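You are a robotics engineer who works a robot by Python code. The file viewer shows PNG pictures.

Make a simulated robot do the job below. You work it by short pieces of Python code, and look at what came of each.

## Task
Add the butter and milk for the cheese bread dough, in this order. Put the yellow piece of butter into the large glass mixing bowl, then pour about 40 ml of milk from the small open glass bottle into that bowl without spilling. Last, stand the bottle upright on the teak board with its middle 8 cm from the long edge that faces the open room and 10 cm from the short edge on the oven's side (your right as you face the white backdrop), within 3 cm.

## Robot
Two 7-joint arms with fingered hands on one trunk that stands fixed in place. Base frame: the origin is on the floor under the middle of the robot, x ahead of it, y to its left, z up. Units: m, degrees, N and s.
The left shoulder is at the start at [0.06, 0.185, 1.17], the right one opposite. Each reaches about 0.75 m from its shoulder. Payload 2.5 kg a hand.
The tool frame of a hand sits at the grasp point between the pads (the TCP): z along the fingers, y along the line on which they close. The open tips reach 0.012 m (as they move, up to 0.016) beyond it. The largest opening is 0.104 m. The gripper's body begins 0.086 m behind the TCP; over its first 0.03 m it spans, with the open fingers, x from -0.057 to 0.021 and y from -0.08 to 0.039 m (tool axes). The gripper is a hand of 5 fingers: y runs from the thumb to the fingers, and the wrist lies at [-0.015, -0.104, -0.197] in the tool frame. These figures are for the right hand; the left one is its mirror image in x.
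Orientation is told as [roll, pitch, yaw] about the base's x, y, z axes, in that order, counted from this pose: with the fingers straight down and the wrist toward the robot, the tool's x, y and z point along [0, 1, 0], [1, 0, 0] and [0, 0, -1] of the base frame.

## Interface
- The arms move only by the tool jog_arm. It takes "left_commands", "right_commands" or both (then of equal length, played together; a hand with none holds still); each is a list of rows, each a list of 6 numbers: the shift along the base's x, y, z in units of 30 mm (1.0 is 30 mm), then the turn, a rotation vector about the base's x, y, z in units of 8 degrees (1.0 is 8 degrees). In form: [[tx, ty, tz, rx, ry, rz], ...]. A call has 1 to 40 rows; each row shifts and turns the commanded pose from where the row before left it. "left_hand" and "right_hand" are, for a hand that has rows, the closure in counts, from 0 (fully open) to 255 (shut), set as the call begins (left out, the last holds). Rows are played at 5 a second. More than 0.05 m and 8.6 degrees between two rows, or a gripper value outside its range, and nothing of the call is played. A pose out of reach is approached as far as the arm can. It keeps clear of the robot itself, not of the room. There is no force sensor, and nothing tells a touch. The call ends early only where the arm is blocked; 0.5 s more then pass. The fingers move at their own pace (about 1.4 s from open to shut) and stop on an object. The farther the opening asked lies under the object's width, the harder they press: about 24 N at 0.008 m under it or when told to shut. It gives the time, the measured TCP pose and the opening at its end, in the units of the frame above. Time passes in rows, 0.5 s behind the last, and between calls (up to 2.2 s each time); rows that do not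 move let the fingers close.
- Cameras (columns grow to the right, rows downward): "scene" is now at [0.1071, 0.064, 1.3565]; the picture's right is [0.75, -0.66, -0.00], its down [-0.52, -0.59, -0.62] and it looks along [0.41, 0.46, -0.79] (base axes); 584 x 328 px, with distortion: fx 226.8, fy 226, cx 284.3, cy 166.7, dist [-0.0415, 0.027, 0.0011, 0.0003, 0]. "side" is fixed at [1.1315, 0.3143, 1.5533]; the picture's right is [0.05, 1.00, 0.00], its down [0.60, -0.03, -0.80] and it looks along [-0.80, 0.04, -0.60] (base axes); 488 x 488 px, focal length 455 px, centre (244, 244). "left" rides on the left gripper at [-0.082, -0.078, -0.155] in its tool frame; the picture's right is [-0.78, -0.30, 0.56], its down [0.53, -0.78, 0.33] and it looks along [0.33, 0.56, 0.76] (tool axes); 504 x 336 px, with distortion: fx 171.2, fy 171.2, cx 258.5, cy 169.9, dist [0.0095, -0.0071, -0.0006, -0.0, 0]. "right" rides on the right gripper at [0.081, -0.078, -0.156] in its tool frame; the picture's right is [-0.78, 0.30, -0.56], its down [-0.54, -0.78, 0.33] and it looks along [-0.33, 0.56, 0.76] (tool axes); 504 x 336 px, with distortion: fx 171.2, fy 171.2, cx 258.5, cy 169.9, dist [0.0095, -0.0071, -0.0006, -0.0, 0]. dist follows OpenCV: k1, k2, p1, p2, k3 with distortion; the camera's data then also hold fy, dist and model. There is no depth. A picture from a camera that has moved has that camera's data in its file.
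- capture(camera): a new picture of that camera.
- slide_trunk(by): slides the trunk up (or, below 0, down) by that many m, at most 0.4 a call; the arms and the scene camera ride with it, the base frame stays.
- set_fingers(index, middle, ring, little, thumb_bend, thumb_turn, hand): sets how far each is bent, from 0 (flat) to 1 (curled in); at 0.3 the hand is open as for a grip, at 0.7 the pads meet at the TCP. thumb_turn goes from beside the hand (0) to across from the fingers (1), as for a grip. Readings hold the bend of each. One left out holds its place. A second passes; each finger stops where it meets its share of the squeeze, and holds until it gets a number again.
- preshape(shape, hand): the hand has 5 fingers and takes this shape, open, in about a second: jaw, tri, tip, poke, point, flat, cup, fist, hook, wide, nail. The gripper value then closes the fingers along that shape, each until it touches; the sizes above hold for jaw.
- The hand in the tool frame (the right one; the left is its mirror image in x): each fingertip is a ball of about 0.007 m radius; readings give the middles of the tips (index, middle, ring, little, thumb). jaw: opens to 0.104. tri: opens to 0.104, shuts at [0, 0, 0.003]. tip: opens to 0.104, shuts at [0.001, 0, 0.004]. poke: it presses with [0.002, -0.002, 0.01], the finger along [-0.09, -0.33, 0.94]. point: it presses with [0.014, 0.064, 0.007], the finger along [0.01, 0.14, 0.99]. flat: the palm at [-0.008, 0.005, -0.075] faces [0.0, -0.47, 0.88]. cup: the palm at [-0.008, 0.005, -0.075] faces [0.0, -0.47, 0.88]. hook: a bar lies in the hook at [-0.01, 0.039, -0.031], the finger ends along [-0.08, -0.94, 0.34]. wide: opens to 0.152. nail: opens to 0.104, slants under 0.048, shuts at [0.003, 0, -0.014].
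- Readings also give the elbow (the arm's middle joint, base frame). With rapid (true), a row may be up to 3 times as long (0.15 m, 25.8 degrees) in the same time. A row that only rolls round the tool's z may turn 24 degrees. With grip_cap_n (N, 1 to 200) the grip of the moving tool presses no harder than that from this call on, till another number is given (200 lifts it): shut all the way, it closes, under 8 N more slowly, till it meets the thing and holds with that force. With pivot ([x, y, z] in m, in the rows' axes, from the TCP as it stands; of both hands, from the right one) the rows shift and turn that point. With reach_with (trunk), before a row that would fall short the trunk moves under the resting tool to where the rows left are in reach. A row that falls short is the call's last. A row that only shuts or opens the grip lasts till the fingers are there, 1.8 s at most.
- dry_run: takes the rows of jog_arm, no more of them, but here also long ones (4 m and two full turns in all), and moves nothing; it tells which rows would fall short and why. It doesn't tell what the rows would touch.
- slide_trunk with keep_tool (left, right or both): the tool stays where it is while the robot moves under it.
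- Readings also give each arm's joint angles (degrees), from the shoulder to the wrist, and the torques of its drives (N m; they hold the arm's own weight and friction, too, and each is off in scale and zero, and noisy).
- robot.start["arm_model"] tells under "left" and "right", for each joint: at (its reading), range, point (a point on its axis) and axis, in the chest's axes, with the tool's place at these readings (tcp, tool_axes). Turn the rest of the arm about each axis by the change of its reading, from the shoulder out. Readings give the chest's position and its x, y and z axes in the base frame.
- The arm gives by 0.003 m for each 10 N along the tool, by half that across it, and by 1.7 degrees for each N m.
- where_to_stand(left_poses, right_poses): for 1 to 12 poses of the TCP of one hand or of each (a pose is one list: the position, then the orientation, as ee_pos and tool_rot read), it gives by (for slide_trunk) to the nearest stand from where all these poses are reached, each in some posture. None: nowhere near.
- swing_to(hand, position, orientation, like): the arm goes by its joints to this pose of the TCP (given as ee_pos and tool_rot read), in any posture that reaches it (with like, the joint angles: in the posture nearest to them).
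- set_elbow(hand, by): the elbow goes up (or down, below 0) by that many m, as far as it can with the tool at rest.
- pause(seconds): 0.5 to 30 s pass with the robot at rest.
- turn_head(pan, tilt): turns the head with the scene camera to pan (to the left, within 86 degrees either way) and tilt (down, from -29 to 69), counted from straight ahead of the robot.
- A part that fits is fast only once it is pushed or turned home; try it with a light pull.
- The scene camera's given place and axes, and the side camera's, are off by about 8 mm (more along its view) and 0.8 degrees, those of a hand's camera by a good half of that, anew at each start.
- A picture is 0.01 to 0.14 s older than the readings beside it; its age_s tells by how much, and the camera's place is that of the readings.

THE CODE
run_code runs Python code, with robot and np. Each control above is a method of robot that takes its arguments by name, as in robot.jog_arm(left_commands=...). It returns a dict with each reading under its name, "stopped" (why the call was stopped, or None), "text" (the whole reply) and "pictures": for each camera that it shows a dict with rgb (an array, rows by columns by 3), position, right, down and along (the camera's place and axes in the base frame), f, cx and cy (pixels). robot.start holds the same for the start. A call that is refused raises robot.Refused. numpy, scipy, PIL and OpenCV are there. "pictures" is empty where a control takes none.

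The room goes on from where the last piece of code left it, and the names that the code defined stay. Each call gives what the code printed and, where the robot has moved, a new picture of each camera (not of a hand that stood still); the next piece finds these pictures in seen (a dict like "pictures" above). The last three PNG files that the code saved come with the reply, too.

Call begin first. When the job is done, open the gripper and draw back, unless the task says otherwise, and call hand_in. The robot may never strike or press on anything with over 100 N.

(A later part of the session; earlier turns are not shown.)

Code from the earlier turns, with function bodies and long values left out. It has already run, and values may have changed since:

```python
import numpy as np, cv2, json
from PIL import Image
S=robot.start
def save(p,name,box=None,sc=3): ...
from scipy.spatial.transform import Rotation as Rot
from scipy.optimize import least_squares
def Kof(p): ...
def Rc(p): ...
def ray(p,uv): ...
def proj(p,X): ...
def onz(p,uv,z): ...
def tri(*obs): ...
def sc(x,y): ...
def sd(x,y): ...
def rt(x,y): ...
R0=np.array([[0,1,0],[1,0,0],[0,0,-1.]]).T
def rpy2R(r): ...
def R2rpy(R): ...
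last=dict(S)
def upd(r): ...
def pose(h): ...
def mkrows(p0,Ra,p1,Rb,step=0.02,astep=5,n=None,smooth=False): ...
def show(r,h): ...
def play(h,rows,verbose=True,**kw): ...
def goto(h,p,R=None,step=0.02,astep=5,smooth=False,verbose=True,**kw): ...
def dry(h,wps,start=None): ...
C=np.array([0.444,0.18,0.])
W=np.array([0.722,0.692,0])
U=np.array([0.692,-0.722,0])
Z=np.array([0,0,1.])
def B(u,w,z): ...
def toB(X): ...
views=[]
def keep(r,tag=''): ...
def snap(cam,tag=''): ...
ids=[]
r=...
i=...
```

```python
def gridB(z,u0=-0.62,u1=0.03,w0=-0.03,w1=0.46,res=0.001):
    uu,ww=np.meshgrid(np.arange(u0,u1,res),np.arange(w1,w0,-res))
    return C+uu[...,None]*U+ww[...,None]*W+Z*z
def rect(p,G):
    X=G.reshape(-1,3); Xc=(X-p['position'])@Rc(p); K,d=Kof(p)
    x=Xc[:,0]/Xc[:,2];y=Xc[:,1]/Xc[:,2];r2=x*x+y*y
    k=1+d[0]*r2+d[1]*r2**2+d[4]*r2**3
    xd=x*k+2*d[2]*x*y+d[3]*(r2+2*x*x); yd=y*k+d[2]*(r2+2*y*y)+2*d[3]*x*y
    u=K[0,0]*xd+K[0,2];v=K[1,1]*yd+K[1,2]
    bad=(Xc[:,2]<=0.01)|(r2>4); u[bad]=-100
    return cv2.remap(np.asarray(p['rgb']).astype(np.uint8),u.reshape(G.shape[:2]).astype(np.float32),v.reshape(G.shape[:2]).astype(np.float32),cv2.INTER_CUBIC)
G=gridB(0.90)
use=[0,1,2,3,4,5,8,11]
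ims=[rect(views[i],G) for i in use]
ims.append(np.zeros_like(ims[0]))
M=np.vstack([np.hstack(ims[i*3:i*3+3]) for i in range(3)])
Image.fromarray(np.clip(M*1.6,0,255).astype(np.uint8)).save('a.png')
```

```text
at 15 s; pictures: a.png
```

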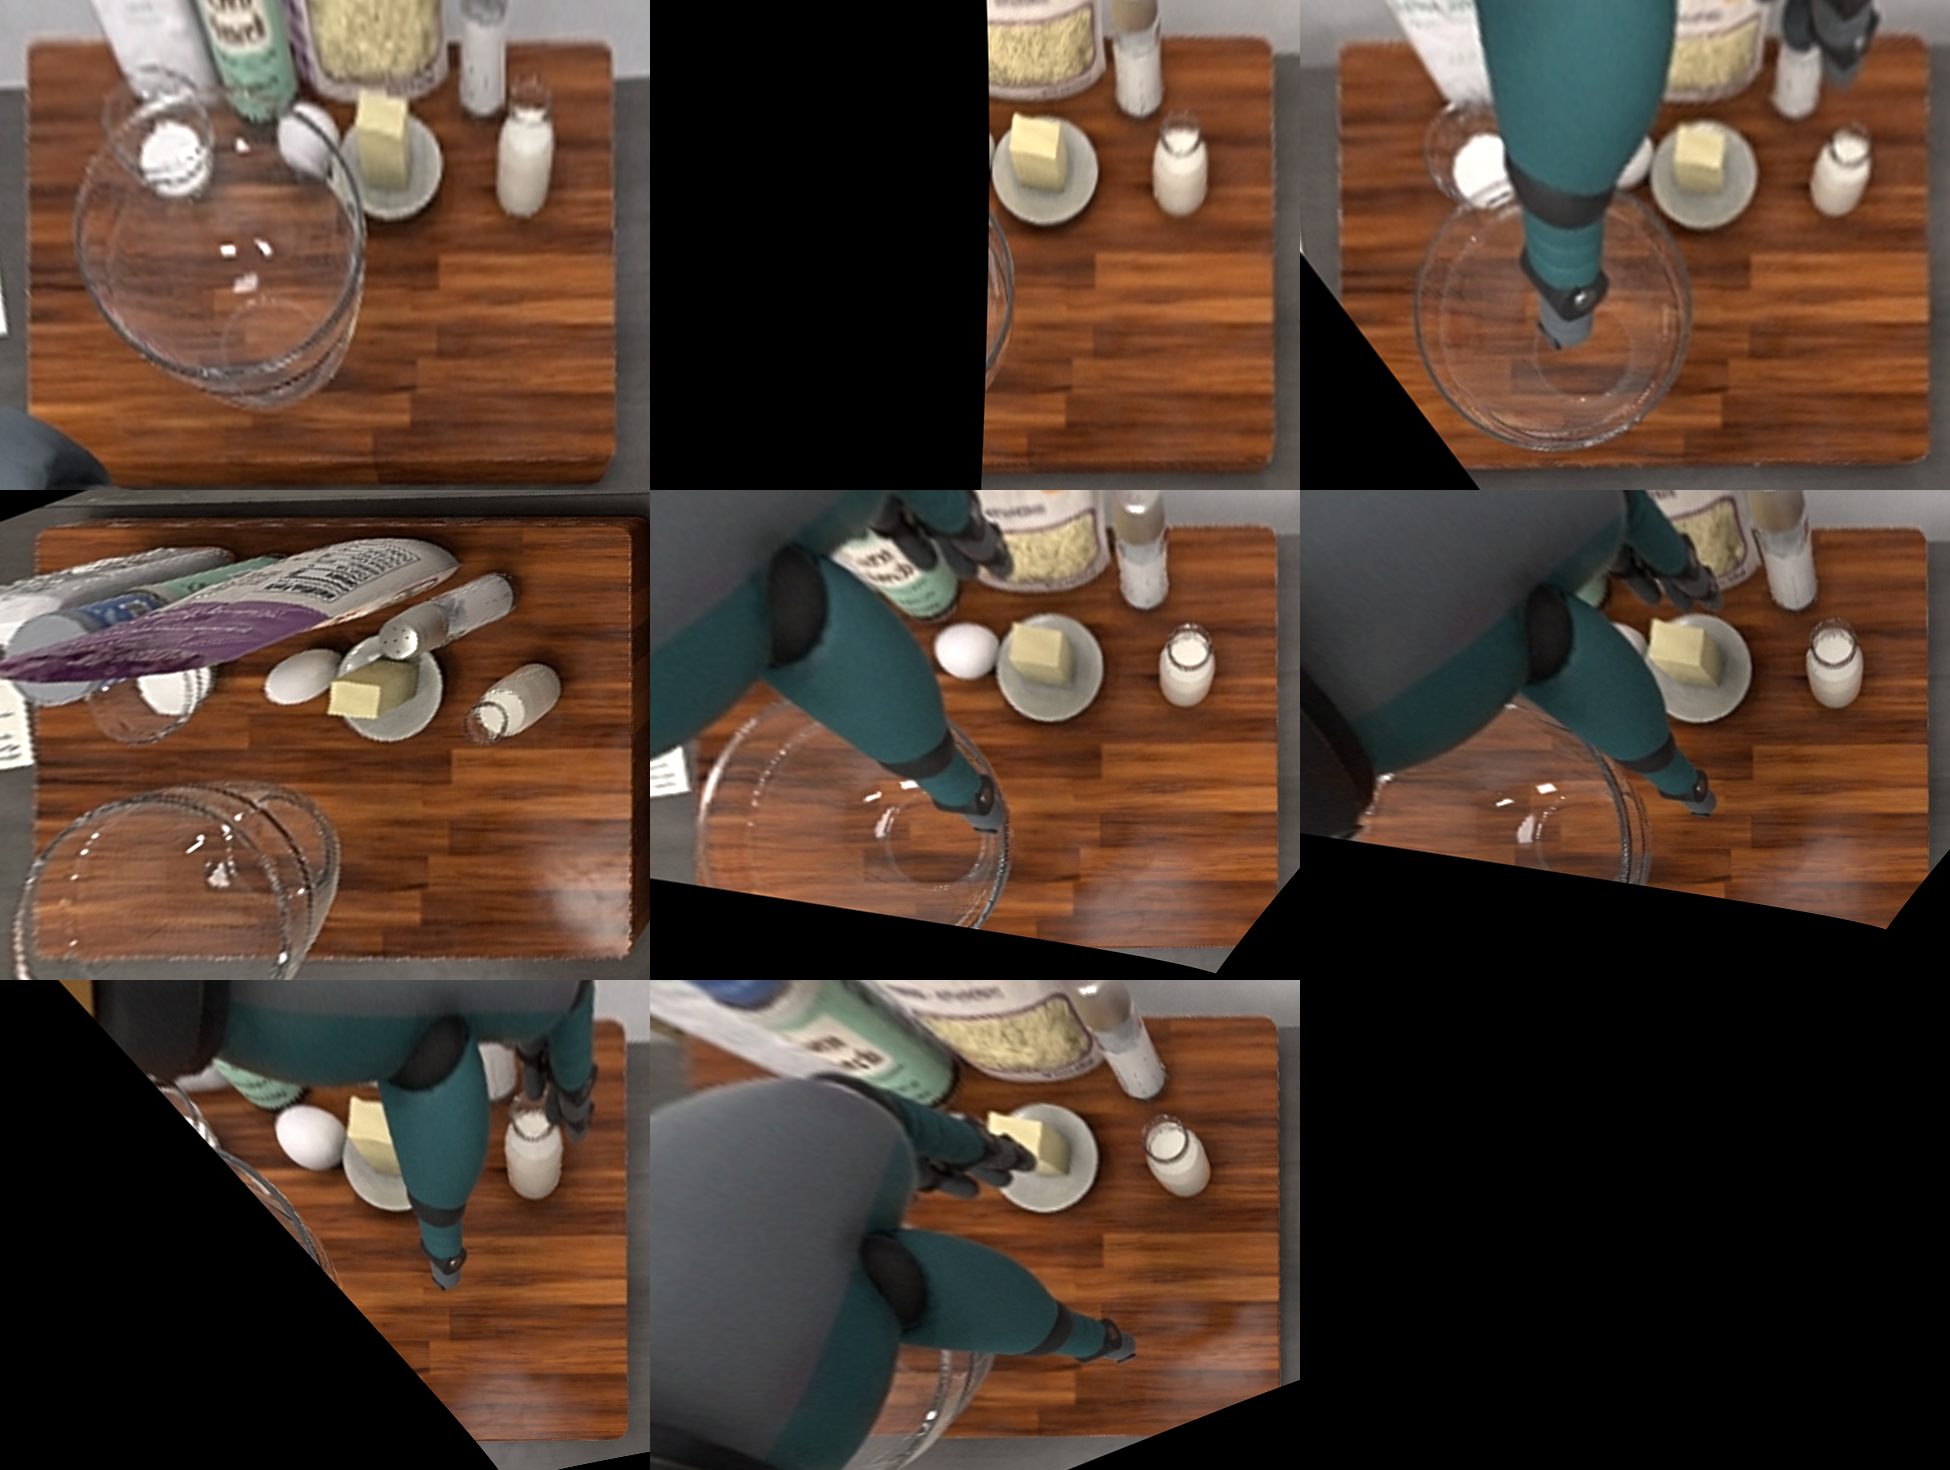

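```python
def gray(im): 
    g=cv2.cvtColor(im,cv2.COLOR_RGB2GRAY).astype(np.float32); return np.log(cv2.GaussianBlur(g,(0,0),1.2)+5)
gs={i:gray(rect(views[i],G)) for i in use}
feats=[(450,254),(455,320),(428,358),(418,395),(380,420),(420,300),(560,255),(600,295),(520,335),(590,200),(590,90),(470,215)]
obs={}
h=18;s=18
for k,(x,y) in enumerate(feats):
    T=gs[4][y-h:y+h+1,x-h:x+h+1]; line=[]
    for i in use:
        I=gs[i][max(0,y-h-s):y+h+s+1,x-h-s:x+h+s+1]
        m=cv2.matchTemplate(I,T,cv2.TM_CCOEFF_NORMED); _,mx,_,(a,b)=cv2.minMaxLoc(m)
        if 0<a<m.shape[1]-1 and 0<b<m.shape[0]-1:
            da=0.5*(m[b,a-1]-m[b,a+1])/(m[b,a-1]-2*m[b,a]+m[b,a+1]); db=0.5*(m[b-1,a]-m[b+1,a])/(m[b-1,a]-2*m[b,a]+m[b+1,a])
            dx,dy=a+da-s,b+db-s
            line.append('%d:(%.1f,%.1f)%.2f'%(i,dx,dy,mx))
            if mx>0.88 and k<5:
                X=G[y,x]+U*dx*0.001-W*dy*0.001
                obs[('F%d'%k,i)]=proj(views[i],X)[0]
    print(k,' '.join(line))
def crop(i,c,half=25,s=12):
    im=Image.fromarray(np.asarray(views[i]['rgb']).astype(np.uint8)); x,y=int(round(c[0])),int(round(c[1]))
    box=(x-half,y-half,x+half,y+half)
    a=np.array(im.crop(box).resize((2*half*s,2*half*s),Image.BICUBIC)).astype(float)
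    a=np.clip(a*(235/np.percentile(a,99.5)),0,255).astype(np.uint8)
    return a,box
tiles=[];bx={}
for i in [4,5,8,11,3,1]:
    a,box=crop(i,proj(views[i],[0.488,0.533,0.935])[0]); bx[i]=box; tiles.append(a)
Image.fromarray(np.vstack([np.hstack(tiles[:3]),np.hstack(tiles[3:])])).save('a.png'); print(bx)
```

```text
0 0:(-13.2,1.3)0.98 1:(-6.5,-0.4)0.99 2:(-0.8,0.6)0.98 3:(0.1,4.9)0.99 4:(0.0,0.0)1.00 5:(1.4,1.5)0.97 8:(16.0,6.8)0.76 11:(1.6,-0.4)0.97
1 0:(-13.3,1.4)0.97 1:(-7.3,0.6)0.97 2:(-1.0,1.4)0.97 3:(-1.1,7.0)0.99 4:(0.0,-0.0)1.00 5:(1.6,1.3)0.99 8:(0.2,3.3)0.95 11:(1.6,-0.8)0.97
2 0:(-11.8,1.6)0.94 1:(-6.1,1.2)0.94 2:(-0.1,2.4)0.93 3:(-0.5,8.1)0.94 4:(-0.0,0.0)1.00 5:(2.2,1.4)0.94 8:(0.5,3.4)0.94 11:(-5.4,-9.3)0.60
3 0:(-14.0,1.0)0.93 1:(-8.8,1.2)0.91 2:(-2.7,2.1)0.93 3:(-3.0,8.8)0.93 4:(-0.0,0.0)1.00 11:(-0.0,-0.8)0.80
4 0:(-12.9,1.2)0.99 1:(-8.5,1.9)0.99 2:(-1.8,2.7)0.99 3:(-3.2,9.8)0.99 4:(-0.0,0.0)1.00 11:(2.1,-0.8)0.99
5 0:(-13.4,0.6)0.98 1:(-7.4,-0.2)0.99 2:(-2.4,0.9)0.98 3:(-1.4,5.8)0.98 4:(-0.0,-0.0)1.00 5:(13.6,1.6)0.90 8:(-7.7,2.8)0.92 11:(1.7,-0.8)0.99
6 0:(-12.0,1.2)0.99 1:(-4.0,0.3)0.99 2:(0.1,-0.0)0.99 3:(1.9,5.5)0.99 4:(0.0,-0.0)1.00 5:(1.2,1.4)1.00 8:(-1.0,2.9)0.99 11:(1.3,-0.1)0.99
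7 0:(-14.7,1.9)0.98 1:(-4.7,0.5)0.97 2:(0.8,0.2)0.98 3:(-0.3,6.8)0.96 4:(-0.0,0.0)1.00 5:(1.1,1.3)0.99 8:(-1.0,2.6)0.99 11:(1.0,-0.4)0.98
8 0:(-8.7,1.4)0.88 1:(-4.1,0.9)0.86 2:(1.5,1.2)0.87 3:(0.1,7.6)0.79 4:(-0.0,-0.0)1.00 5:(7.7,0.4)0.71 8:(0.1,2.9)0.95 11:(-12.2,-1.1)0.70
9 0:(-13.6,3.0)0.95 1:(-3.5,0.2)0.96 2:(0.7,-0.9)0.96 3:(2.8,4.6)0.98 4:(-0.0,-0.0)1.00 5:(0.1,1.5)0.98 8:(1.3,2.7)0.96 11:(0.1,-0.1)0.98
10 0:(-14.6,4.7)0.98 1:(-2.6,0.4)0.99 2:(0.8,-1.0)0.99 3:(3.3,2.8)0.99 4:(0.0,-0.0)1.00 5:(0.5,1.8)1.00 11:(1.1,0.6)0.99
11 0:(-14.5,1.7)0.97 1:(-6.5,0.3)0.97 2:(1.6,0.1)0.97 3:(-8.9,4.7)0.90 4:(0.1,-0.0)1.00 5:(1.2,1.7)0.98 8:(10.8,4.1)0.69 11:(-2.5,-0.2)0.96
{4: (250, 159, 300, 209), 5: (223, 166, 273, 216), 8: (189, 226, 239, 276), 11: (228, 133, 278, 183), 3: (314, 272, 364, 322), 1: (4, 44, 54, 94)}
at 15 s; pictures: a.png
```

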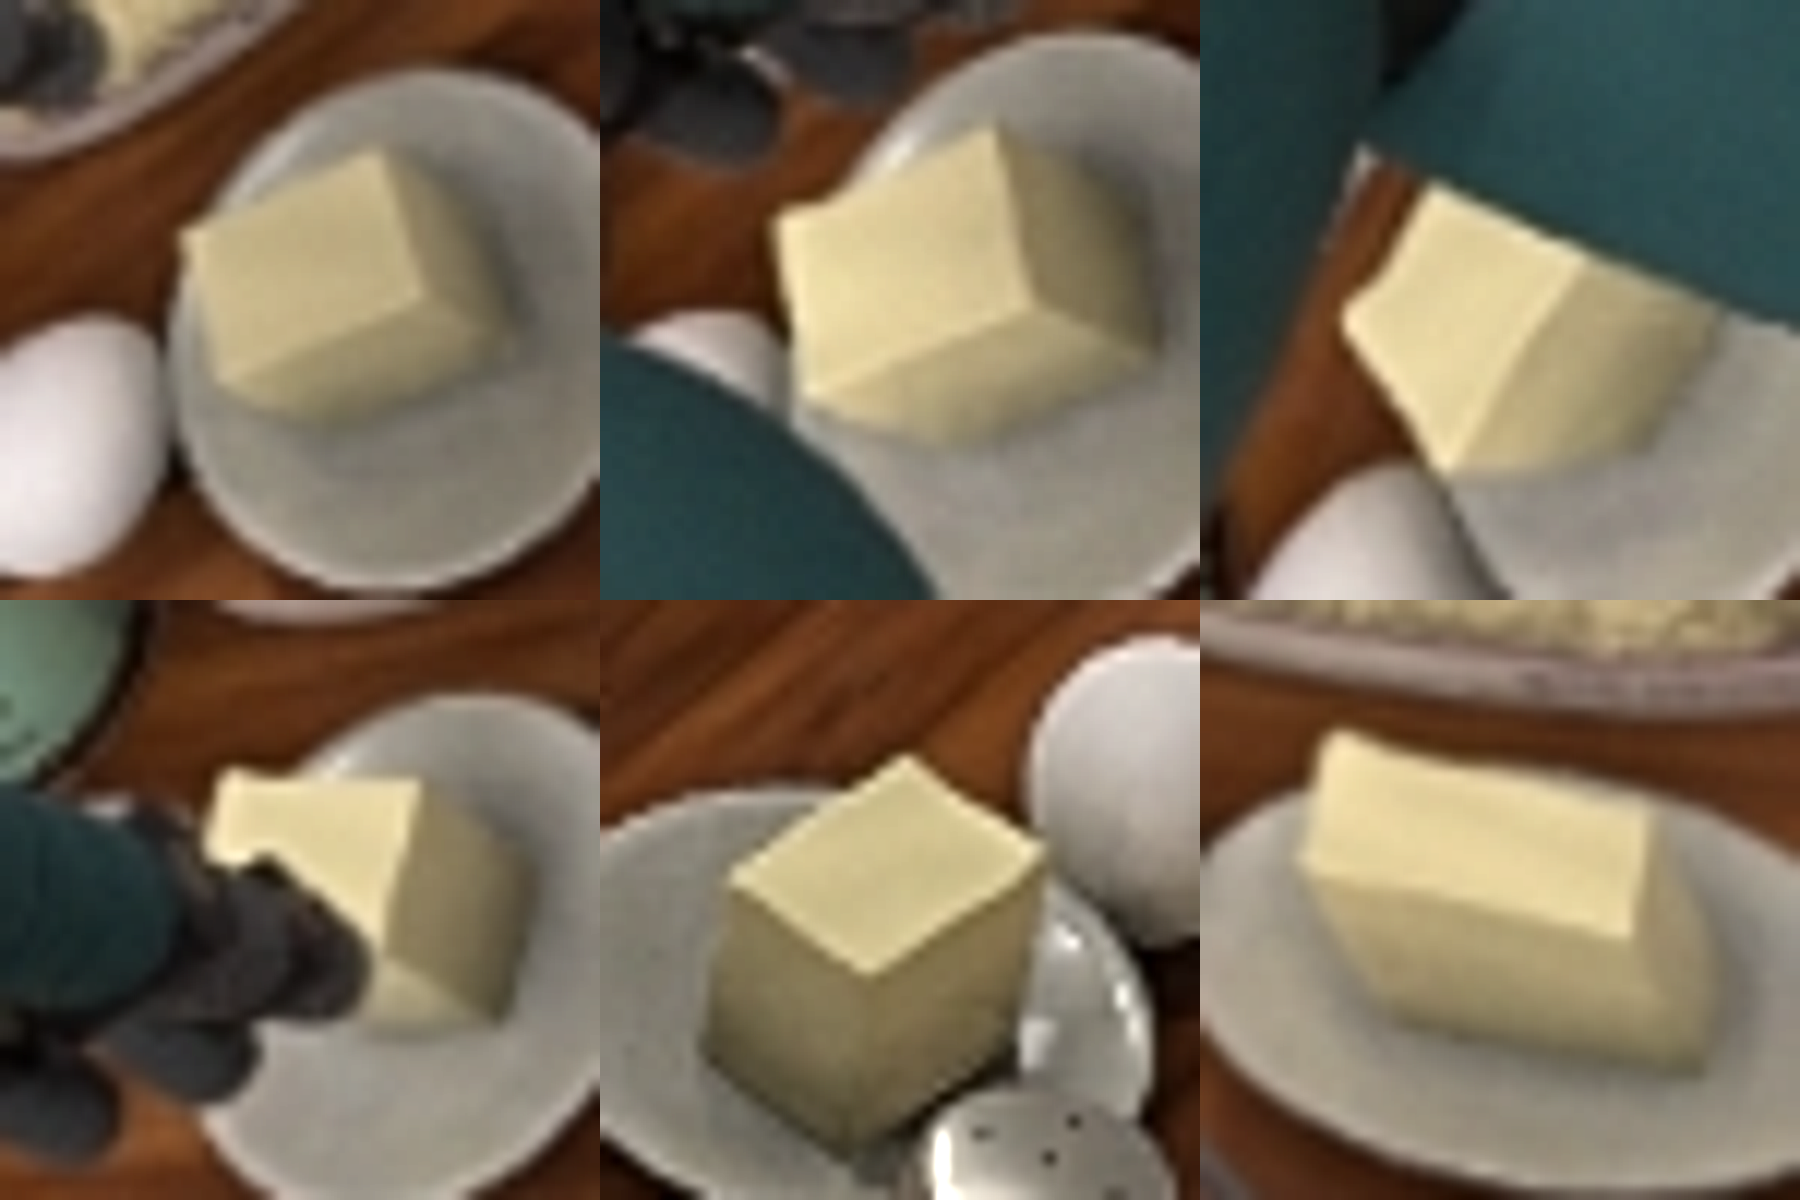

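```python
def t12(i,x,y): return np.array([bx[i][0]+(x%600)/12-0.5,bx[i][1]+(y%600)/12-0.5])
for i,d in {4:dict(FL=(180,235),FR=(382,148),NR=(420,297),NL=(220,385),bNR=(507,350)),
 5:dict(FL=(773,218),FR=(995,125),NR=(1030,303),NL=(805,402),bNR=(1155,362)),
 8:dict(FL=(1340,315),NL=(1447,478)),11:dict(FL=(225,770),FR=(420,778),bNR=(505,1025)),
 3:dict(NL=(908,755),NR=(730,882),FR=(868,975),FL=(1045,850),bNR=(700,1052)),
 1:dict(FL=(1335,728),FR=(1650,805),NR=(1630,938),NL=(1300,865),bNR=(1705,1072))}.items():
    for k,v in d.items(): obs[(k,i)]=t12(i,*v)
o=lambda x,y:np.array([x-0.5,y-0.5])
obs[('bagR',4)]=o(724/3,226/3);obs[('bagR',5)]=o(126+212/3,178/3);obs[('bagR',11)]=o(126+342/3,49/3);obs[('bagR',0)]=o(120+922/5,130/5)
obs[('bagL',4)]=o(537/3,402/3);obs[('bagL',5)]=o(126+9/3,392/3);obs[('bagL',11)]=o(126+126/3,202/3)
obs[('mat',8)]=o(126+468/3,154/3);obs[('mat',1)]=o(1057/5,384/5);obs[('mat',0)]=np.array([420.5,99]);obs[('mat',2)]=np.array([282.5,89.])
obs[('salt',4)]=o(853/3,347/3);obs[('salt',5)]=o(126+392/3,331/3);obs[('salt',11)]=o(126+477/3,264/3);obs[('salt',3)]=sd(803,595)[1];obs[('salt',1)]=rt(363,128)[1]
for k,(x,y),dd in [(6,(560,255),{0:(-12,1.2),1:(-4,.3),2:(.1,0),3:(1.9,5.5),4:(0,0),5:(1.2,1.4),8:(-1,2.9),11:(1.3,-.1)}),(7,(600,295),{0:(-14.7,1.9),1:(-4.7,.5),2:(.8,.2),3:(-.3,6.8),4:(0,0),5:(1.1,1.3),8:(-1,2.6),11:(1,-.4)}),(10,(590,90),{0:(-14.6,4.7),1:(-2.6,.4),2:(.8,-1),3:(3.3,2.8),4:(0,0),5:(.5,1.8),11:(1.1,.6)})]:
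    for i,(dx,dy) in dd.items(): obs[('F%d'%k,i)]=proj(views[i],G[y,x]+U*dx*.001-W*dy*.001)[0]
cams=['scene','right','left','side']
def corr(p,m,e=None):
    q=dict(p); R=Rc(p); q['position']=np.array(p['position'])+R@m[:3]; R=R@Rot.from_rotvec(m[3:]).as_matrix()
    if e is not None: q['position']=q['position']+e[:3]; R=Rot.from_rotvec(e[3:]).as_matrix()@R
    q['right'],q['down'],q['along']=R.T; return q
def BA(obs):
    names=sorted({k for k,_ in obs}); vi=sorted({i for _,i in obs})
    X0=np.array([tri(*[(views[i],uv) for (k,i),uv in obs.items() if k==n])[0] for n in names])
    def unp(x): return x[:24].reshape(4,6),x[24:24+6*len(vi)].reshape(-1,6),x[24+6*len(vi):-1].reshape(-1,3),x[-1]
    def f(x):
        m,e,X,zb=unp(x); res=[]
        for j,i in enumerate(vi):
            q=corr(views[i],m[cams.index(views[i]['cam'])],e[j])
            ks=[k for (k,ii) in obs if ii==i]
            res.append(((proj(q,X[[names.index(k) for k in ks]])-np.array([obs[(k,i)] for k in ks]))/0.4).ravel())
        for c in range(4):
            s=1 if c in(0,3) else .6
            res.append(m[c,:3]/(0.005*s)); res.append(m[c,3:]/np.radians(0.5*s))
        res.append((e[:,:3]/0.0006).ravel()); res.append((e[:,3:]/np.radians(0.12)).ravel())
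        res.append(np.array([(X[j,2]-zb)/0.0002 for j,n in enumerate(names) if n[0]=='F' and n[1].isdigit()]))
        return np.concatenate(res)
    x0=np.r_[np.zeros(24+6*len(vi)),X0.ravel(),0.9]
    s=least_squares(f,x0,loss='soft_l1',x_scale=0.001); m,e,X,zb=unp(s.x)
    print('rms',np.sqrt(np.mean(s.fun**2)),'zb',zb,'sd',np.sqrt(np.linalg.inv(s.jac.T@s.jac)[-1,-1]))
    return dict(zip(cams,m)),dict(zip(vi,e)),dict(zip(names,X)),zb
MO,EO,PT,zb=BA(obs)
for c in cams: print(c,MO[c][:3],np.degrees(MO[c][3:]))
for n in PT: print(n,PT[n],toB(PT[n]))
def V(i): return corr(views[i],MO[views[i]['cam']],EO.get(i))
```

```text
rms 0.5980405422227453 zb 0.8959605808199125 sd 0.0032598233539310236
scene [ 0.0036  0.0033 -0.0065] [ 0.0243  0.5428 -0.0497]
right [0.0009 0.0003 0.002 ] [ 0.0377  0.1747 -0.0524]
left [-0.0023 -0.0019  0.0001] [-0.2017  0.1454  0.4222]
side [-0.001   0.0017  0.0036] [-0.2369  0.4209 -0.2228]
F0 [0.4745 0.4482 0.8959] [-0.1725  0.2076  0.8959]
F1 [0.4293 0.3984 0.896 ] [-0.1678  0.1405  0.896 ]
F10 [0.6923 0.459  0.8959] [-0.0297  0.3723  0.8959]
F2 [0.3826 0.3909 0.896 ] [-0.1948  0.1016  0.896 ]
F3 [0.3474 0.3738 0.896 ] [-0.2068  0.0643  0.896 ]
F4 [0.3026 0.3837 0.8959] [-0.2449  0.0389  0.8959]
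F6 [0.5508 0.3663 0.896 ] [-0.0606  0.206   0.896 ]
F7 [0.5491 0.3091 0.896 ] [-0.0205  0.1653  0.896 ]
FL [0.4957 0.559  0.9477] [-0.2379  0.2996  0.9477]
FR [0.5192 0.5253 0.9441] [-0.1973  0.2933  0.9441]
NL [0.4696 0.5421 0.9448] [-0.2437  0.2691  0.9448]
NR [0.4945 0.5088 0.9416] [-0.2024  0.264   0.9416]
bNR [0.4948 0.5084 0.9037] [-0.2019  0.2639  0.9037]
bagL [0.5145 0.6599 1.1155] [-0.2977  0.383   1.1155]
bagR [0.6291 0.5545 1.1072] [-0.1423  0.3928  1.1072]
mat [0.9916 0.256  0.8505] [0.324  0.4479 0.8505]
salt [0.6173 0.5202 1.0049] [-0.1257  0.3606  1.0049]
at 15 s; pictures: none, as the robot has not moved
```

```python
r=goto('left',B(-0.17,0.20,1.06),rpy2R([0,0,36]),smooth=True)
r=upd(robot.preshape(shape='tri',hand='left')); print(r['left_bend'],r['left_fingertips'],r['left_grip_width'])
for c in [80,120,160]:
    r=upd(robot.jog_arm(left_commands=[[0]*6]*2,left_hand=c)); print(c,r['left_bend'],r['left_fingertips'],r['left_grip_width'])
r=upd(robot.jog_arm(left_commands=[[0]*6]*2,left_hand=105)); print(r['left_bend'],r['left_fingertips'],r['left_grip_width'])
i=snap('side'); save(views[i],'a.png',(200,120,420,380),5)
```

```text
t 17.3 stopped None pos [0.4704, 0.442, 1.0588] rot [0.1, 0.0, 36.1] w 0.1037 
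  q [-24.2, 112.2, 25.3, 94.9, 79.2, -65.2, 57.5] elbow [0.121, 0.4305, 1.2639] chest [0.0038, 0.003, 1.1694]
[0.31, 0.3, 0.93, 0.93, 0.3, 0.97] [[-0.0086, 0.058, 0.0033], [0.0093, 0.0591, 0.0037], [0.0246, -0.008, -0.0519], [0.0375, -0.0095, -0.0567], [0.0006, -0.0584, 0.0021]] 0.102
80 [0.43, 0.43, 0.95, 0.96, 0.41, 0.99] [[-0.0083, 0.0432, 0.0042], [0.0089, 0.0431, 0.0048], [0.0256, -0.0072, -0.0547], [0.0361, -0.0073, -0.0621], [-0.0003, -0.0438, 0.0037]] 0.0733
120 [0.49, 0.49, 0.95, 0.96, 0.49, 1.0] [[-0.0088, 0.0343, 0.0031], [0.0085, 0.035, 0.0041], [0.0256, -0.0072, -0.0547], [0.0375, -0.008, -0.062], [-0.0002, -0.0352, 0.0023]] 0.0538
160 [0.55, 0.55, 0.95, 0.96, 0.56, 1.0] [[-0.0093, 0.0267, 0.004], [0.0082, 0.0257, 0.0047], [0.0256, -0.0072, -0.0547], [0.0362, -0.0086, -0.0618], [-0.0003, -0.0274, 0.0037]] 0.0369
[0.47, 0.46, 0.95, 0.96, 0.47, 1.0] [[-0.009, 0.0371, 0.0036], [0.0089, 0.0377, 0.0044], [0.0256, -0.0072, -0.0547], [0.0362, -0.0086, -0.0618], [-0.0003, -0.0377, 0.0027]] 0.0596
at 23 s; pictures: scene, left, side, a.png
```

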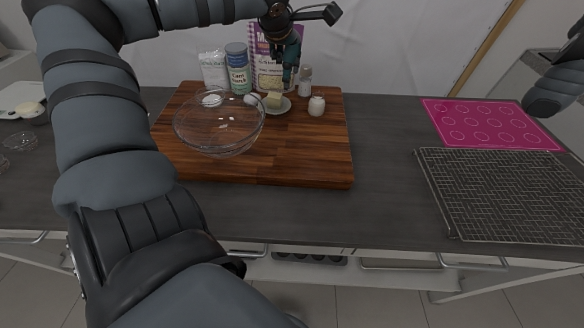

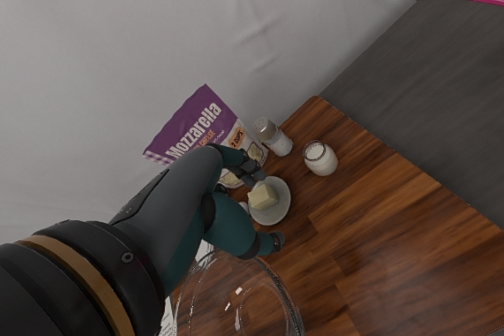

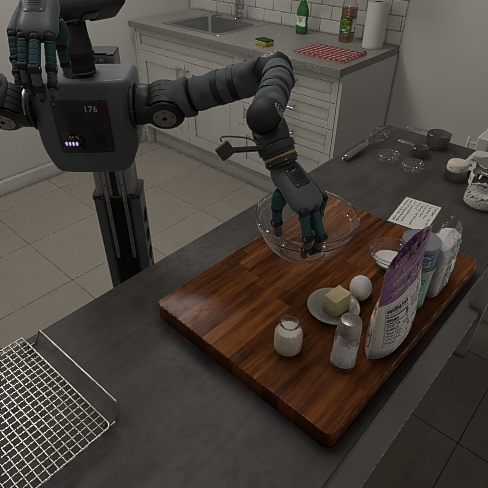

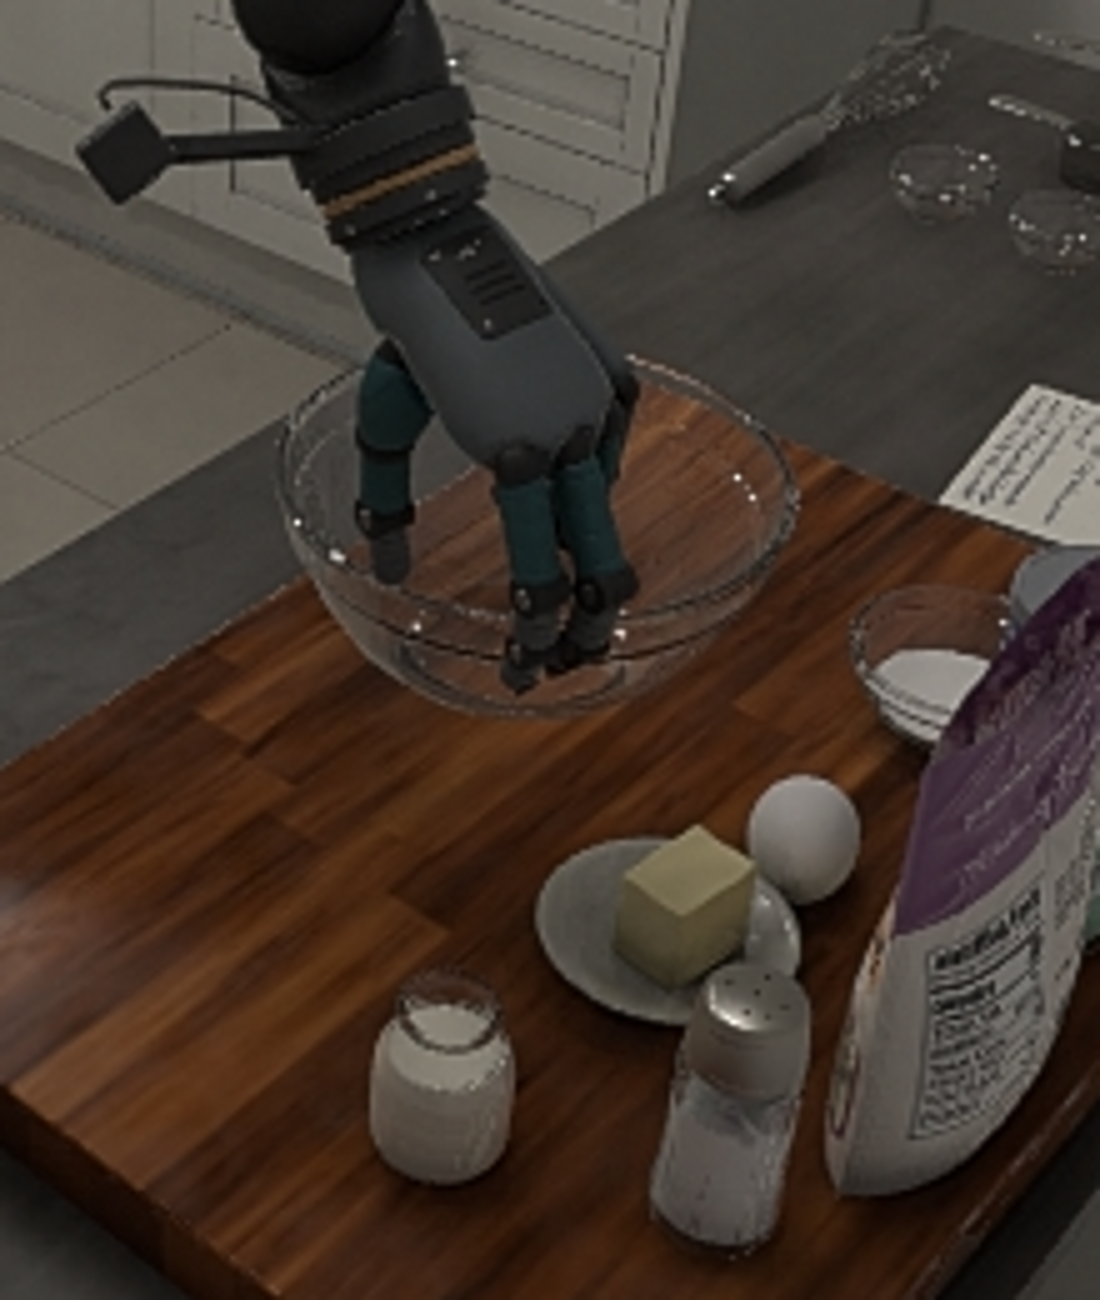

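```python
bc=np.mean([PT[k] for k in('FL','FR','NL','NR')],0); print(bc)
Rb=rpy2R([0,0,36])
r=goto('left',[bc[0],bc[1],1.03],Rb,smooth=True)
r=goto('left',[bc[0],bc[1],0.975],Rb,smooth=True,step=0.012)
def tips(h='left'):
    p,R=pose(h); return p+np.array(last[h+'_fingertips'])@R.T
def overlay(i,box,s,pts=(),lines=(),gain=1.4):
    p=V(i); im=Image.fromarray(np.asarray(p['rgb']).astype(np.uint8)).crop(box)
    a=np.array(im.resize((int(im.width*s),int(im.height*s)),Image.BICUBIC)).astype(float)
    a=np.ascontiguousarray(np.clip(a*gain,0,255).astype(np.uint8))
    f=lambda X:((proj(p,X)+0.5-np.array(box[:2]))*s)
    for X in pts:
        for q in f(X): cv2.circle(a,(int(q[0]),int(q[1])),3,(255,0,0),-1)
    for L in lines: cv2.polylines(a,[np.round(f(L)*4).astype(np.int32)],False,(0,255,0),1,cv2.LINE_AA,2)
    return a
def boxat(i,X,h):
    c=proj(V(i),X)[0]; return (int(c[0]-h),int(c[1]-h),int(c[0]-h)+2*h,int(c[1]-h)+2*h)
top=np.array([PT[k] for k in('FL','FR','NR','NL','FL')])
il=snap('left');isd=snap('side')
Image.fromarray(np.hstack([overlay(i,boxat(i,pose('left')[0],70),6,[tips()],[top]) for i in(il,isd)])).save('a.png')
```

```text
[0.4948 0.5338 0.9446]
t 25.5 stopped None pos [0.4946, 0.534, 1.0305] rot [0.4, 0.4, 36.2] w 0.0596 
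  q [-39.6, 114.3, 28.2, 69.4, 91.0, -52.5, 36.3] elbow [0.1478, 0.4271, 1.2521] chest [0.0042, 0.0032, 1.1694]
t 27.2 stopped None pos [0.4951, 0.5333, 0.9752] rot [0.0, -0.3, 36.2] w 0.0596 
  q [-46.3, 113.0, 26.2, 71.7, 87.7, -43.7, 42.2] elbow [0.1563, 0.4312, 1.2343] chest [0.0042, 0.0033, 1.1694]
at 27 s; pictures: scene, left, side, a.png
```

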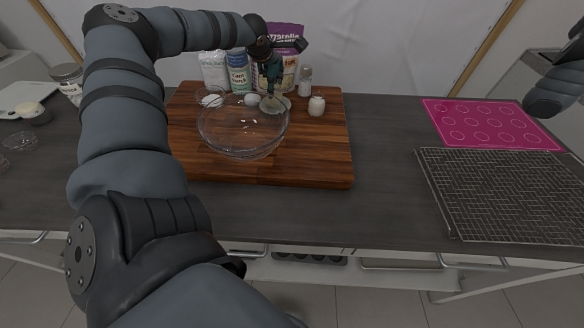

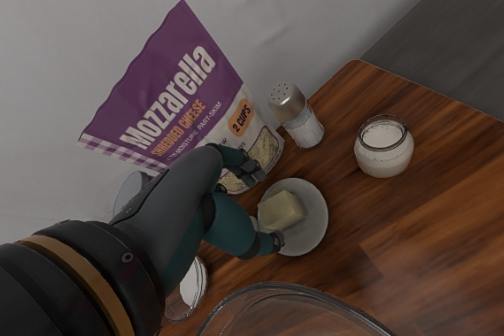

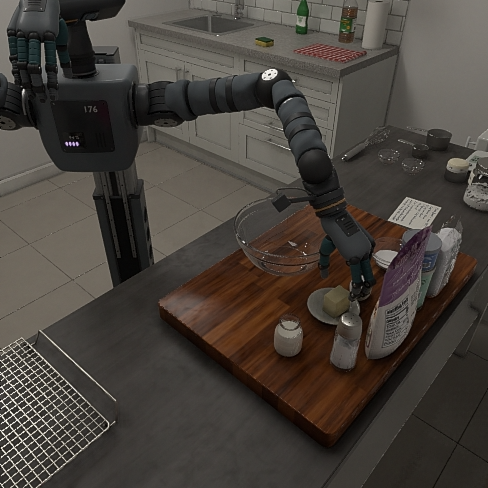

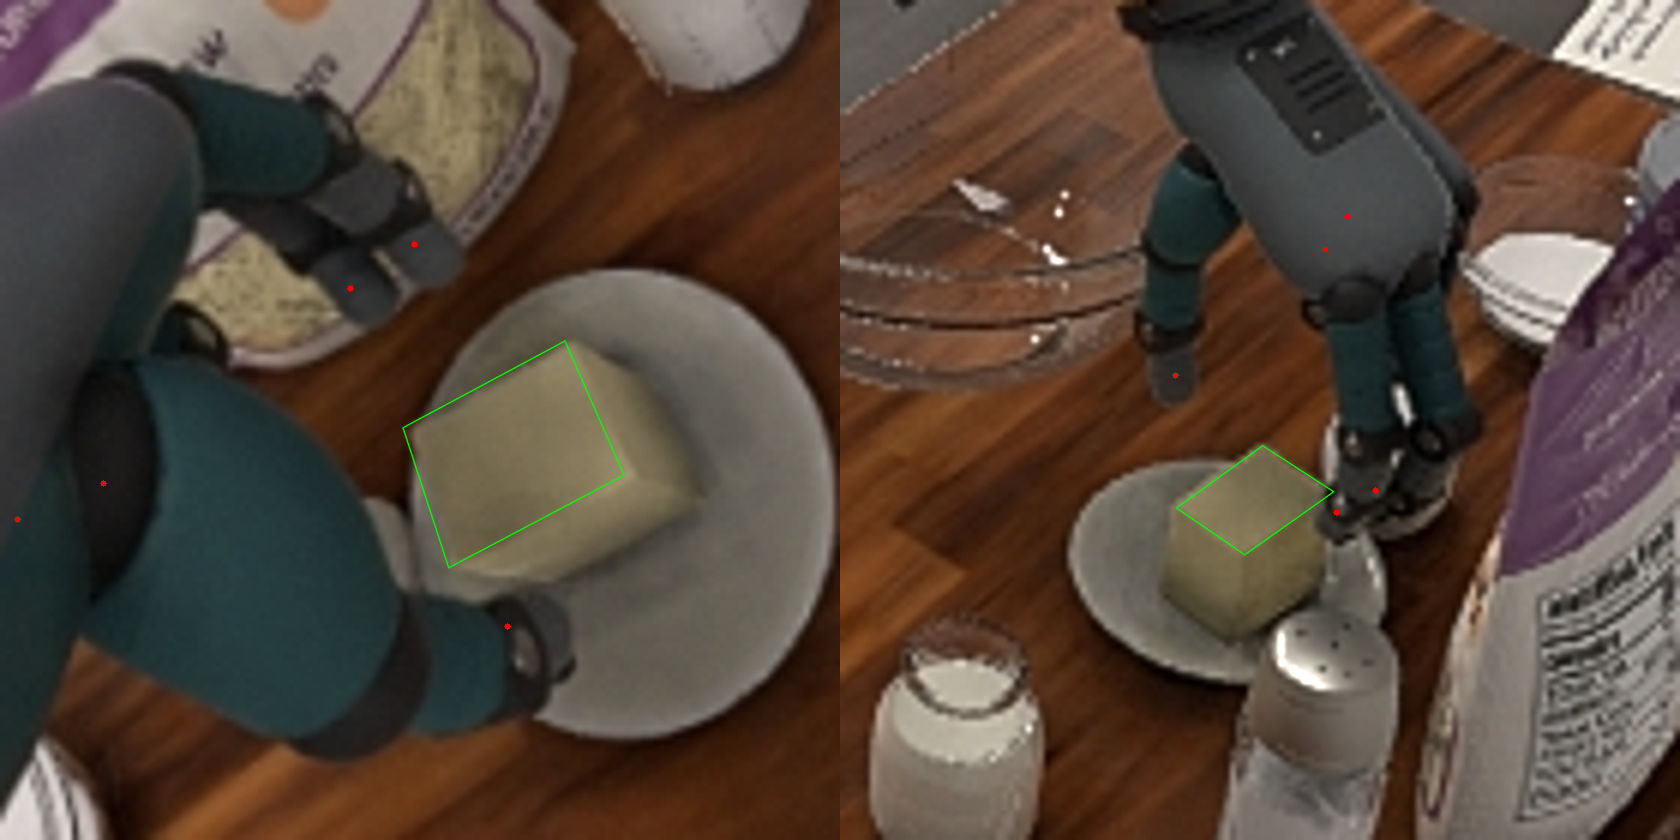

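```python
isc=snap('scene')
print([(j,views[j]['cam'],views[j]['tag']) for j in range(len(views))])
def circ(c,r,n=60):
    t=np.linspace(0,2*np.pi,n); return np.array(c)+r*np.c_[np.cos(t),np.sin(t),0*t]
a=np.hstack([overlay(3,(220,170,380,290),5),overlay(isd,(220,170,380,290),5)])
b=np.hstack([overlay(0,(150,70,310,190),5),overlay(isc,(150,70,310,190),5)])
Image.fromarray(np.vstack([a,b])).save('a.png')
```

```text
[(0, 'scene', 'start'), (1, 'right', 'start'), (2, 'left', 'start'), (3, 'side', 'start'), (4, 'left', 'v1'), (5, 'left', 'v2'), (6, 'side', 'v2'), (7, 'scene', 'v2'), (8, 'left', 'v3'), (9, 'side', 'v3'), (10, 'scene', 'v3'), (11, 'left', 'v4'), (12, 'side', 'v4'), (13, 'scene', 'v4'), (14, 'side', ''), (15, 'left', ''), (16, 'side', ''), (17, 'scene', '')]
at 27 s; pictures: a.png
```

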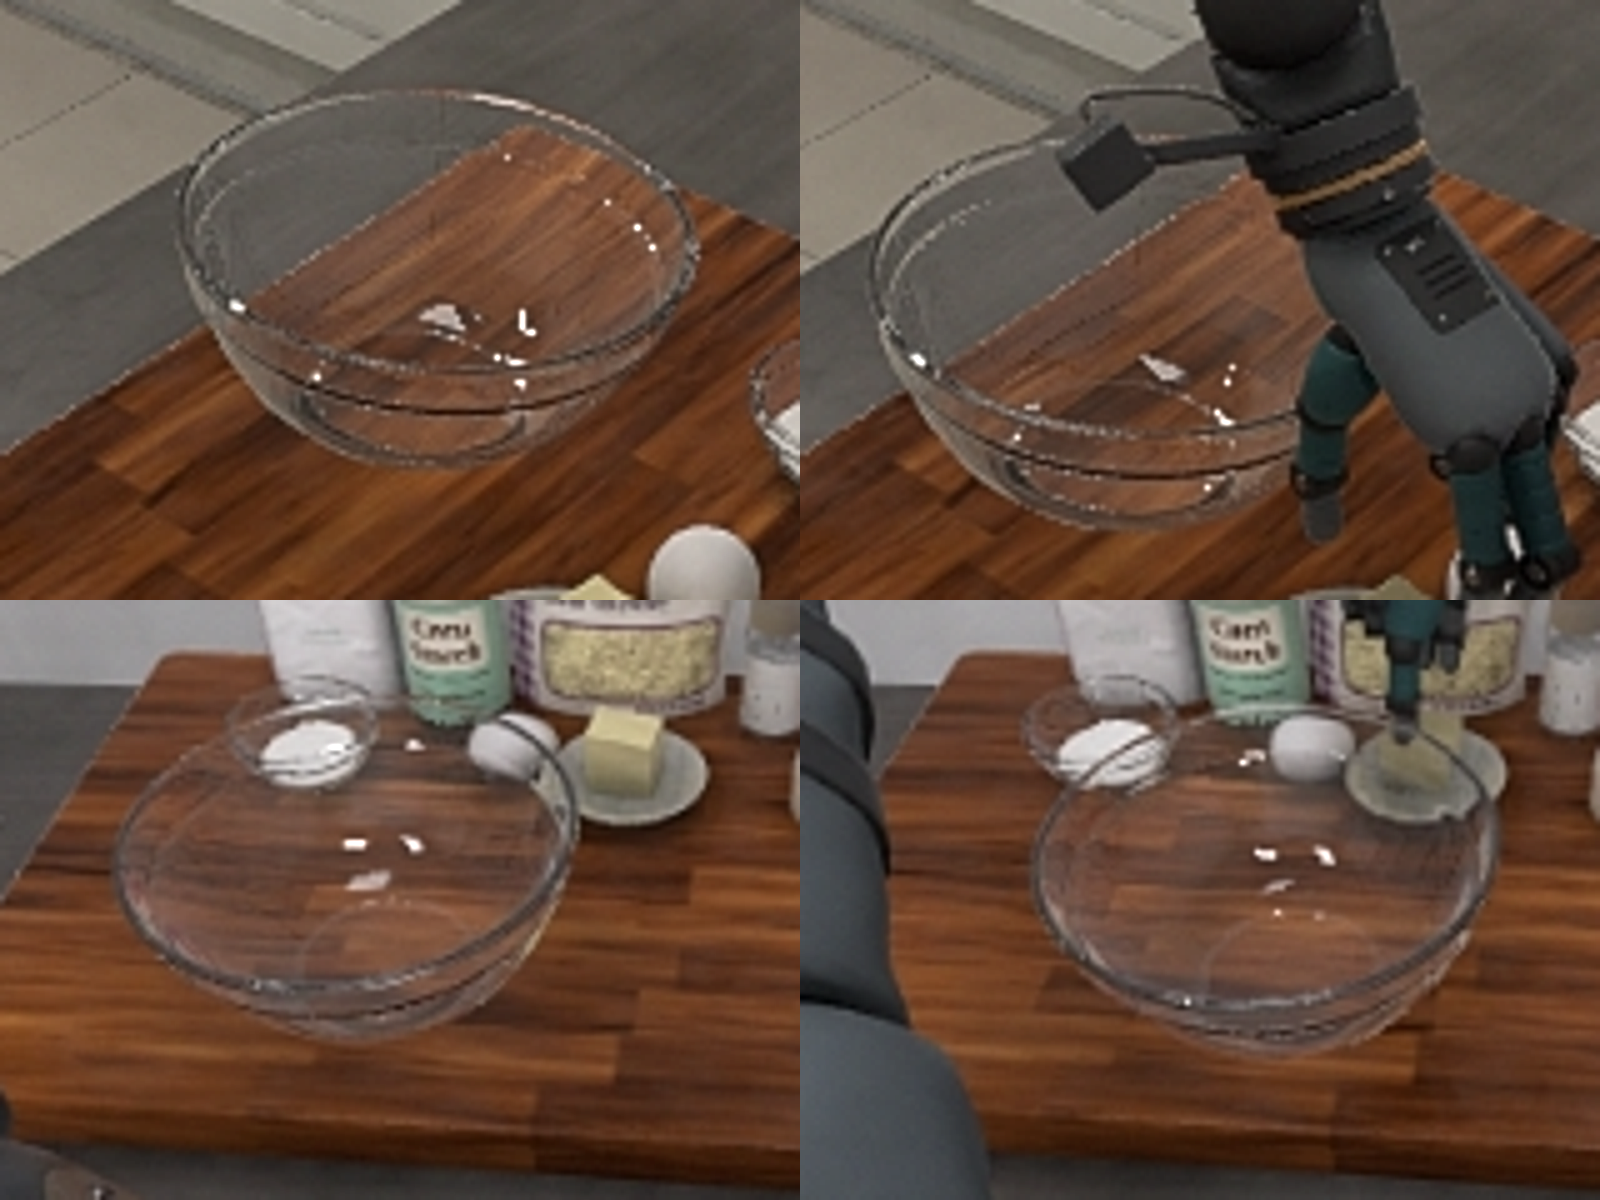

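```python
def fitcirc(ob,x0,fix=None):
    def f(x):
        if fix: x=np.r_[x[:2],fix]
        res=[]
        for i,pts in ob:
            for uv in pts:
                X=onz(V(i),uv,x[2]); res.append(np.hypot(*(X[:2]-x[:2]))-x[3])
        return res
    s=least_squares(f,x0); return s.x,np.std(s.fun)
A=lambda L:[(220+(x%800)/5-.5,170+(y%600)/5-.5) for x,y in L]
Bq=lambda L:[(150+(x%800)/5-.5,70+(y%600)/5-.5) for x,y in L]
old=fitcirc([(3,A([(178,220),(230,135),(320,100),(420,90),(560,118),(660,180),(698,250),(640,335),(470,374),(300,345),(210,290)])),(0,Bq([(114,870),(150,790),(230,728),(400,695),(540,742),(579,820),(540,900),(420,970),(280,993),(170,955)]))],[.277,.5,.99,.11]); print(old,toB(old[0][:3]))
new=fitcirc([(isd,A([(867,270),(900,200),(960,162),(1040,140),(890,340),(960,398),(1050,428),(1150,438),(1280,418)])),(isc,Bq([(1032,880),(1070,790),(1150,738),(1290,706),(1420,730),(1500,840),(1460,930),(1350,990),(1240,1004),(1100,972)]))],[.31,.46,.99,.11]); print(new,toB(new[0][:3]))
print('shift',new[0][:2]-old[0][:2],np.linalg.norm(new[0][:2]-old[0][:2]))
print(last['left_joint torques'])
```

```text
(array([0.2893, 0.502 , 0.9957, 0.1145]), np.float64(0.0010153479593619516)) [-0.3395  0.1111  0.9957]
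(array([0.3288, 0.4507, 0.9967, 0.1139]), np.float64(0.0011774508329264416)) [-0.2751  0.1042  0.9967]
shift [ 0.0395 -0.0513] 0.06477567963706816
[7.71, 7.0, 4.49, -1.36, -0.47, 0.59, -0.03]
at 27 s; pictures: none, as the robot has not moved
```

```python
bowl=new[0].copy()
p,R=pose('left'); box=boxat(isd,p,70)
def ontool(i,uv,p,R,x):
    o,v=ray(V(i),uv); n=R[:,0]; t=(x+(p-o)@n)/(v@n); return R.T@(o+t*v-p)
for nm,(x,y),xx in [('ttip',(1175,375),0),('tj',(1172,330),0),('tj2',(1175,255),0),('tm',(1195,195),0),('tb',(1215,160),0),('idxpip',(1365,440),-0.008),('idxmcp',(1352,300),-0.008)]:
    print(nm,ontool(isd,(box[0]+(x-840)/6-.5,box[1]+y/6-.5),p,R,xx))
# bag features
Image.fromarray(np.hstack([overlay(15,(70,0,320,220),3.5),overlay(11,(150,0,400,220),3.5)])).save('a.png')
```

```text
ttip [ 0.     -0.038   0.0029]
tj [ 0.     -0.0418 -0.0136]
tj2 [ 0.     -0.0447 -0.0424]
tm [ 0.     -0.0403 -0.0687]
tb [ 0.     -0.0346 -0.0852]
idxpip [-0.008   0.0412 -0.0282]
idxmcp [-0.008   0.0276 -0.0734]
at 27 s; pictures: a.png
```

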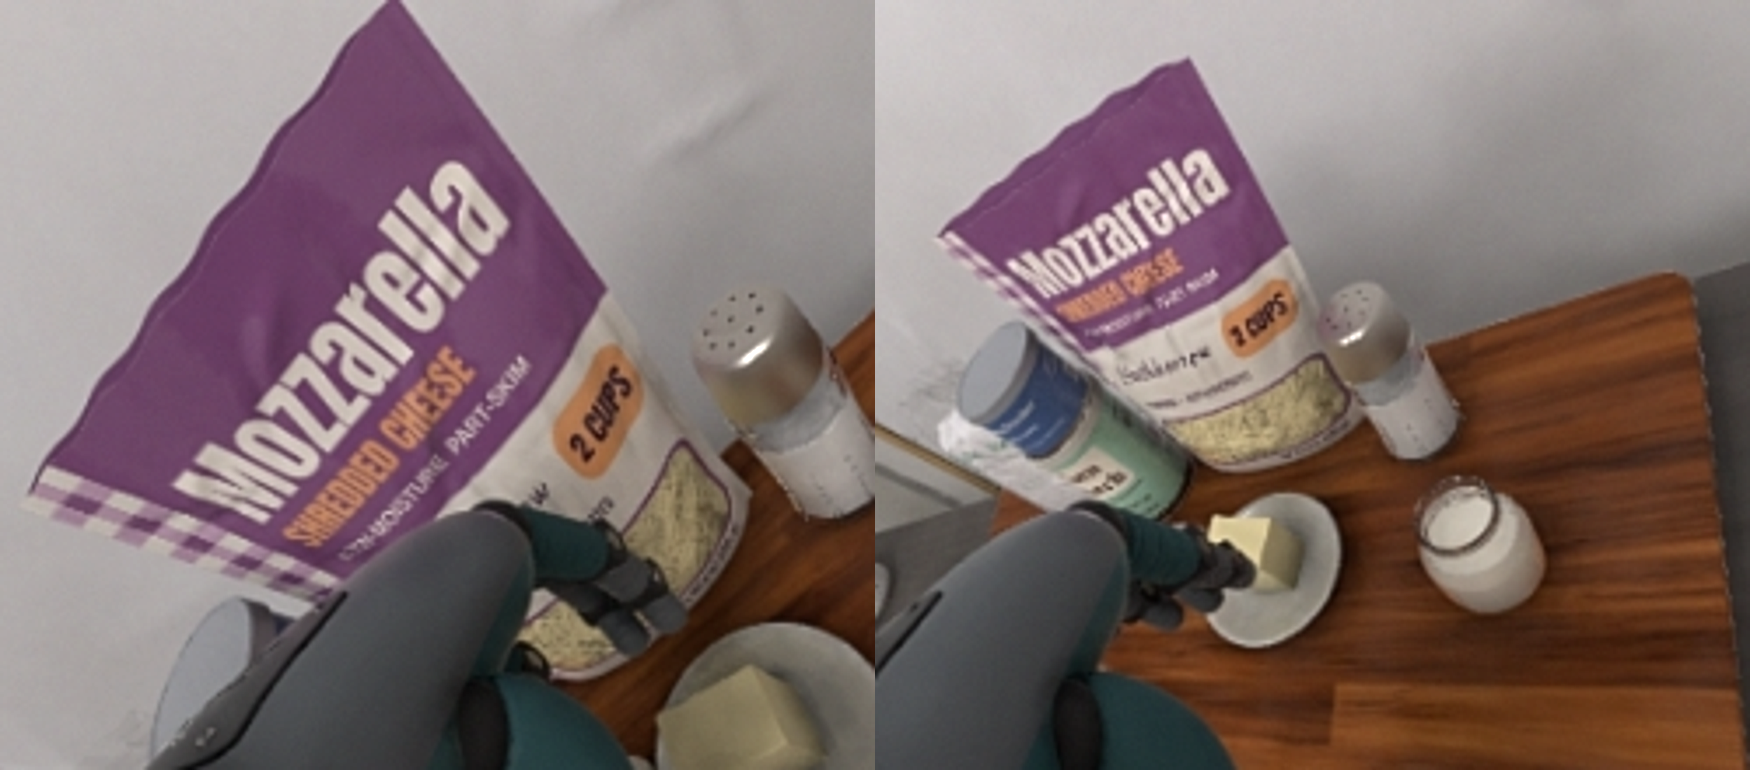

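```python
Rb=rpy2R([0,4,36])
g=np.array([bc[0]+0.0005,bc[1]-0.0005,0.932])
r=goto('left',g+[0,0,0.025],Rb,smooth=True,step=0.01)
r=goto('left',g,Rb,smooth=True,step=0.008)
il=snap('left');isd=snap('side')
Image.fromarray(np.hstack([overlay(i,boxat(i,pose('left')[0],70),6,[tips()],[top,circ(bowl[:3],bowl[3])]) for i in(il,isd)])).save('a.png')
```

```text
t 28.2 stopped None pos [0.4968, 0.5335, 0.9584] rot [-0.2, 3.9, 35.5] w 0.0596 
  q [-53.7, 115.5, 29.4, 65.0, 97.1, -43.6, 34.4] elbow [0.1709, 0.4234, 1.2299] chest [0.0042, 0.0033, 1.1694]
t 29.8 stopped None pos [0.4933, 0.5345, 0.9288] rot [0.2, 4.2, 36.0] w 0.0596 
  q [-57.7, 115.9, 28.6, 65.3, 96.3, -39.8, 37.2] elbow [0.1751, 0.4248, 1.2278] chest [0.0043, 0.0032, 1.1694]
code10:15: RuntimeWarning: invalid value encountered in cast
  for L in lines: cv2.polylines(a,[np.round(f(L)*4).astype(np.int32)],False,(0,255,0),1,cv2.LINE_AA,2)
at 30 s; pictures: scene, left, side, a.png
```

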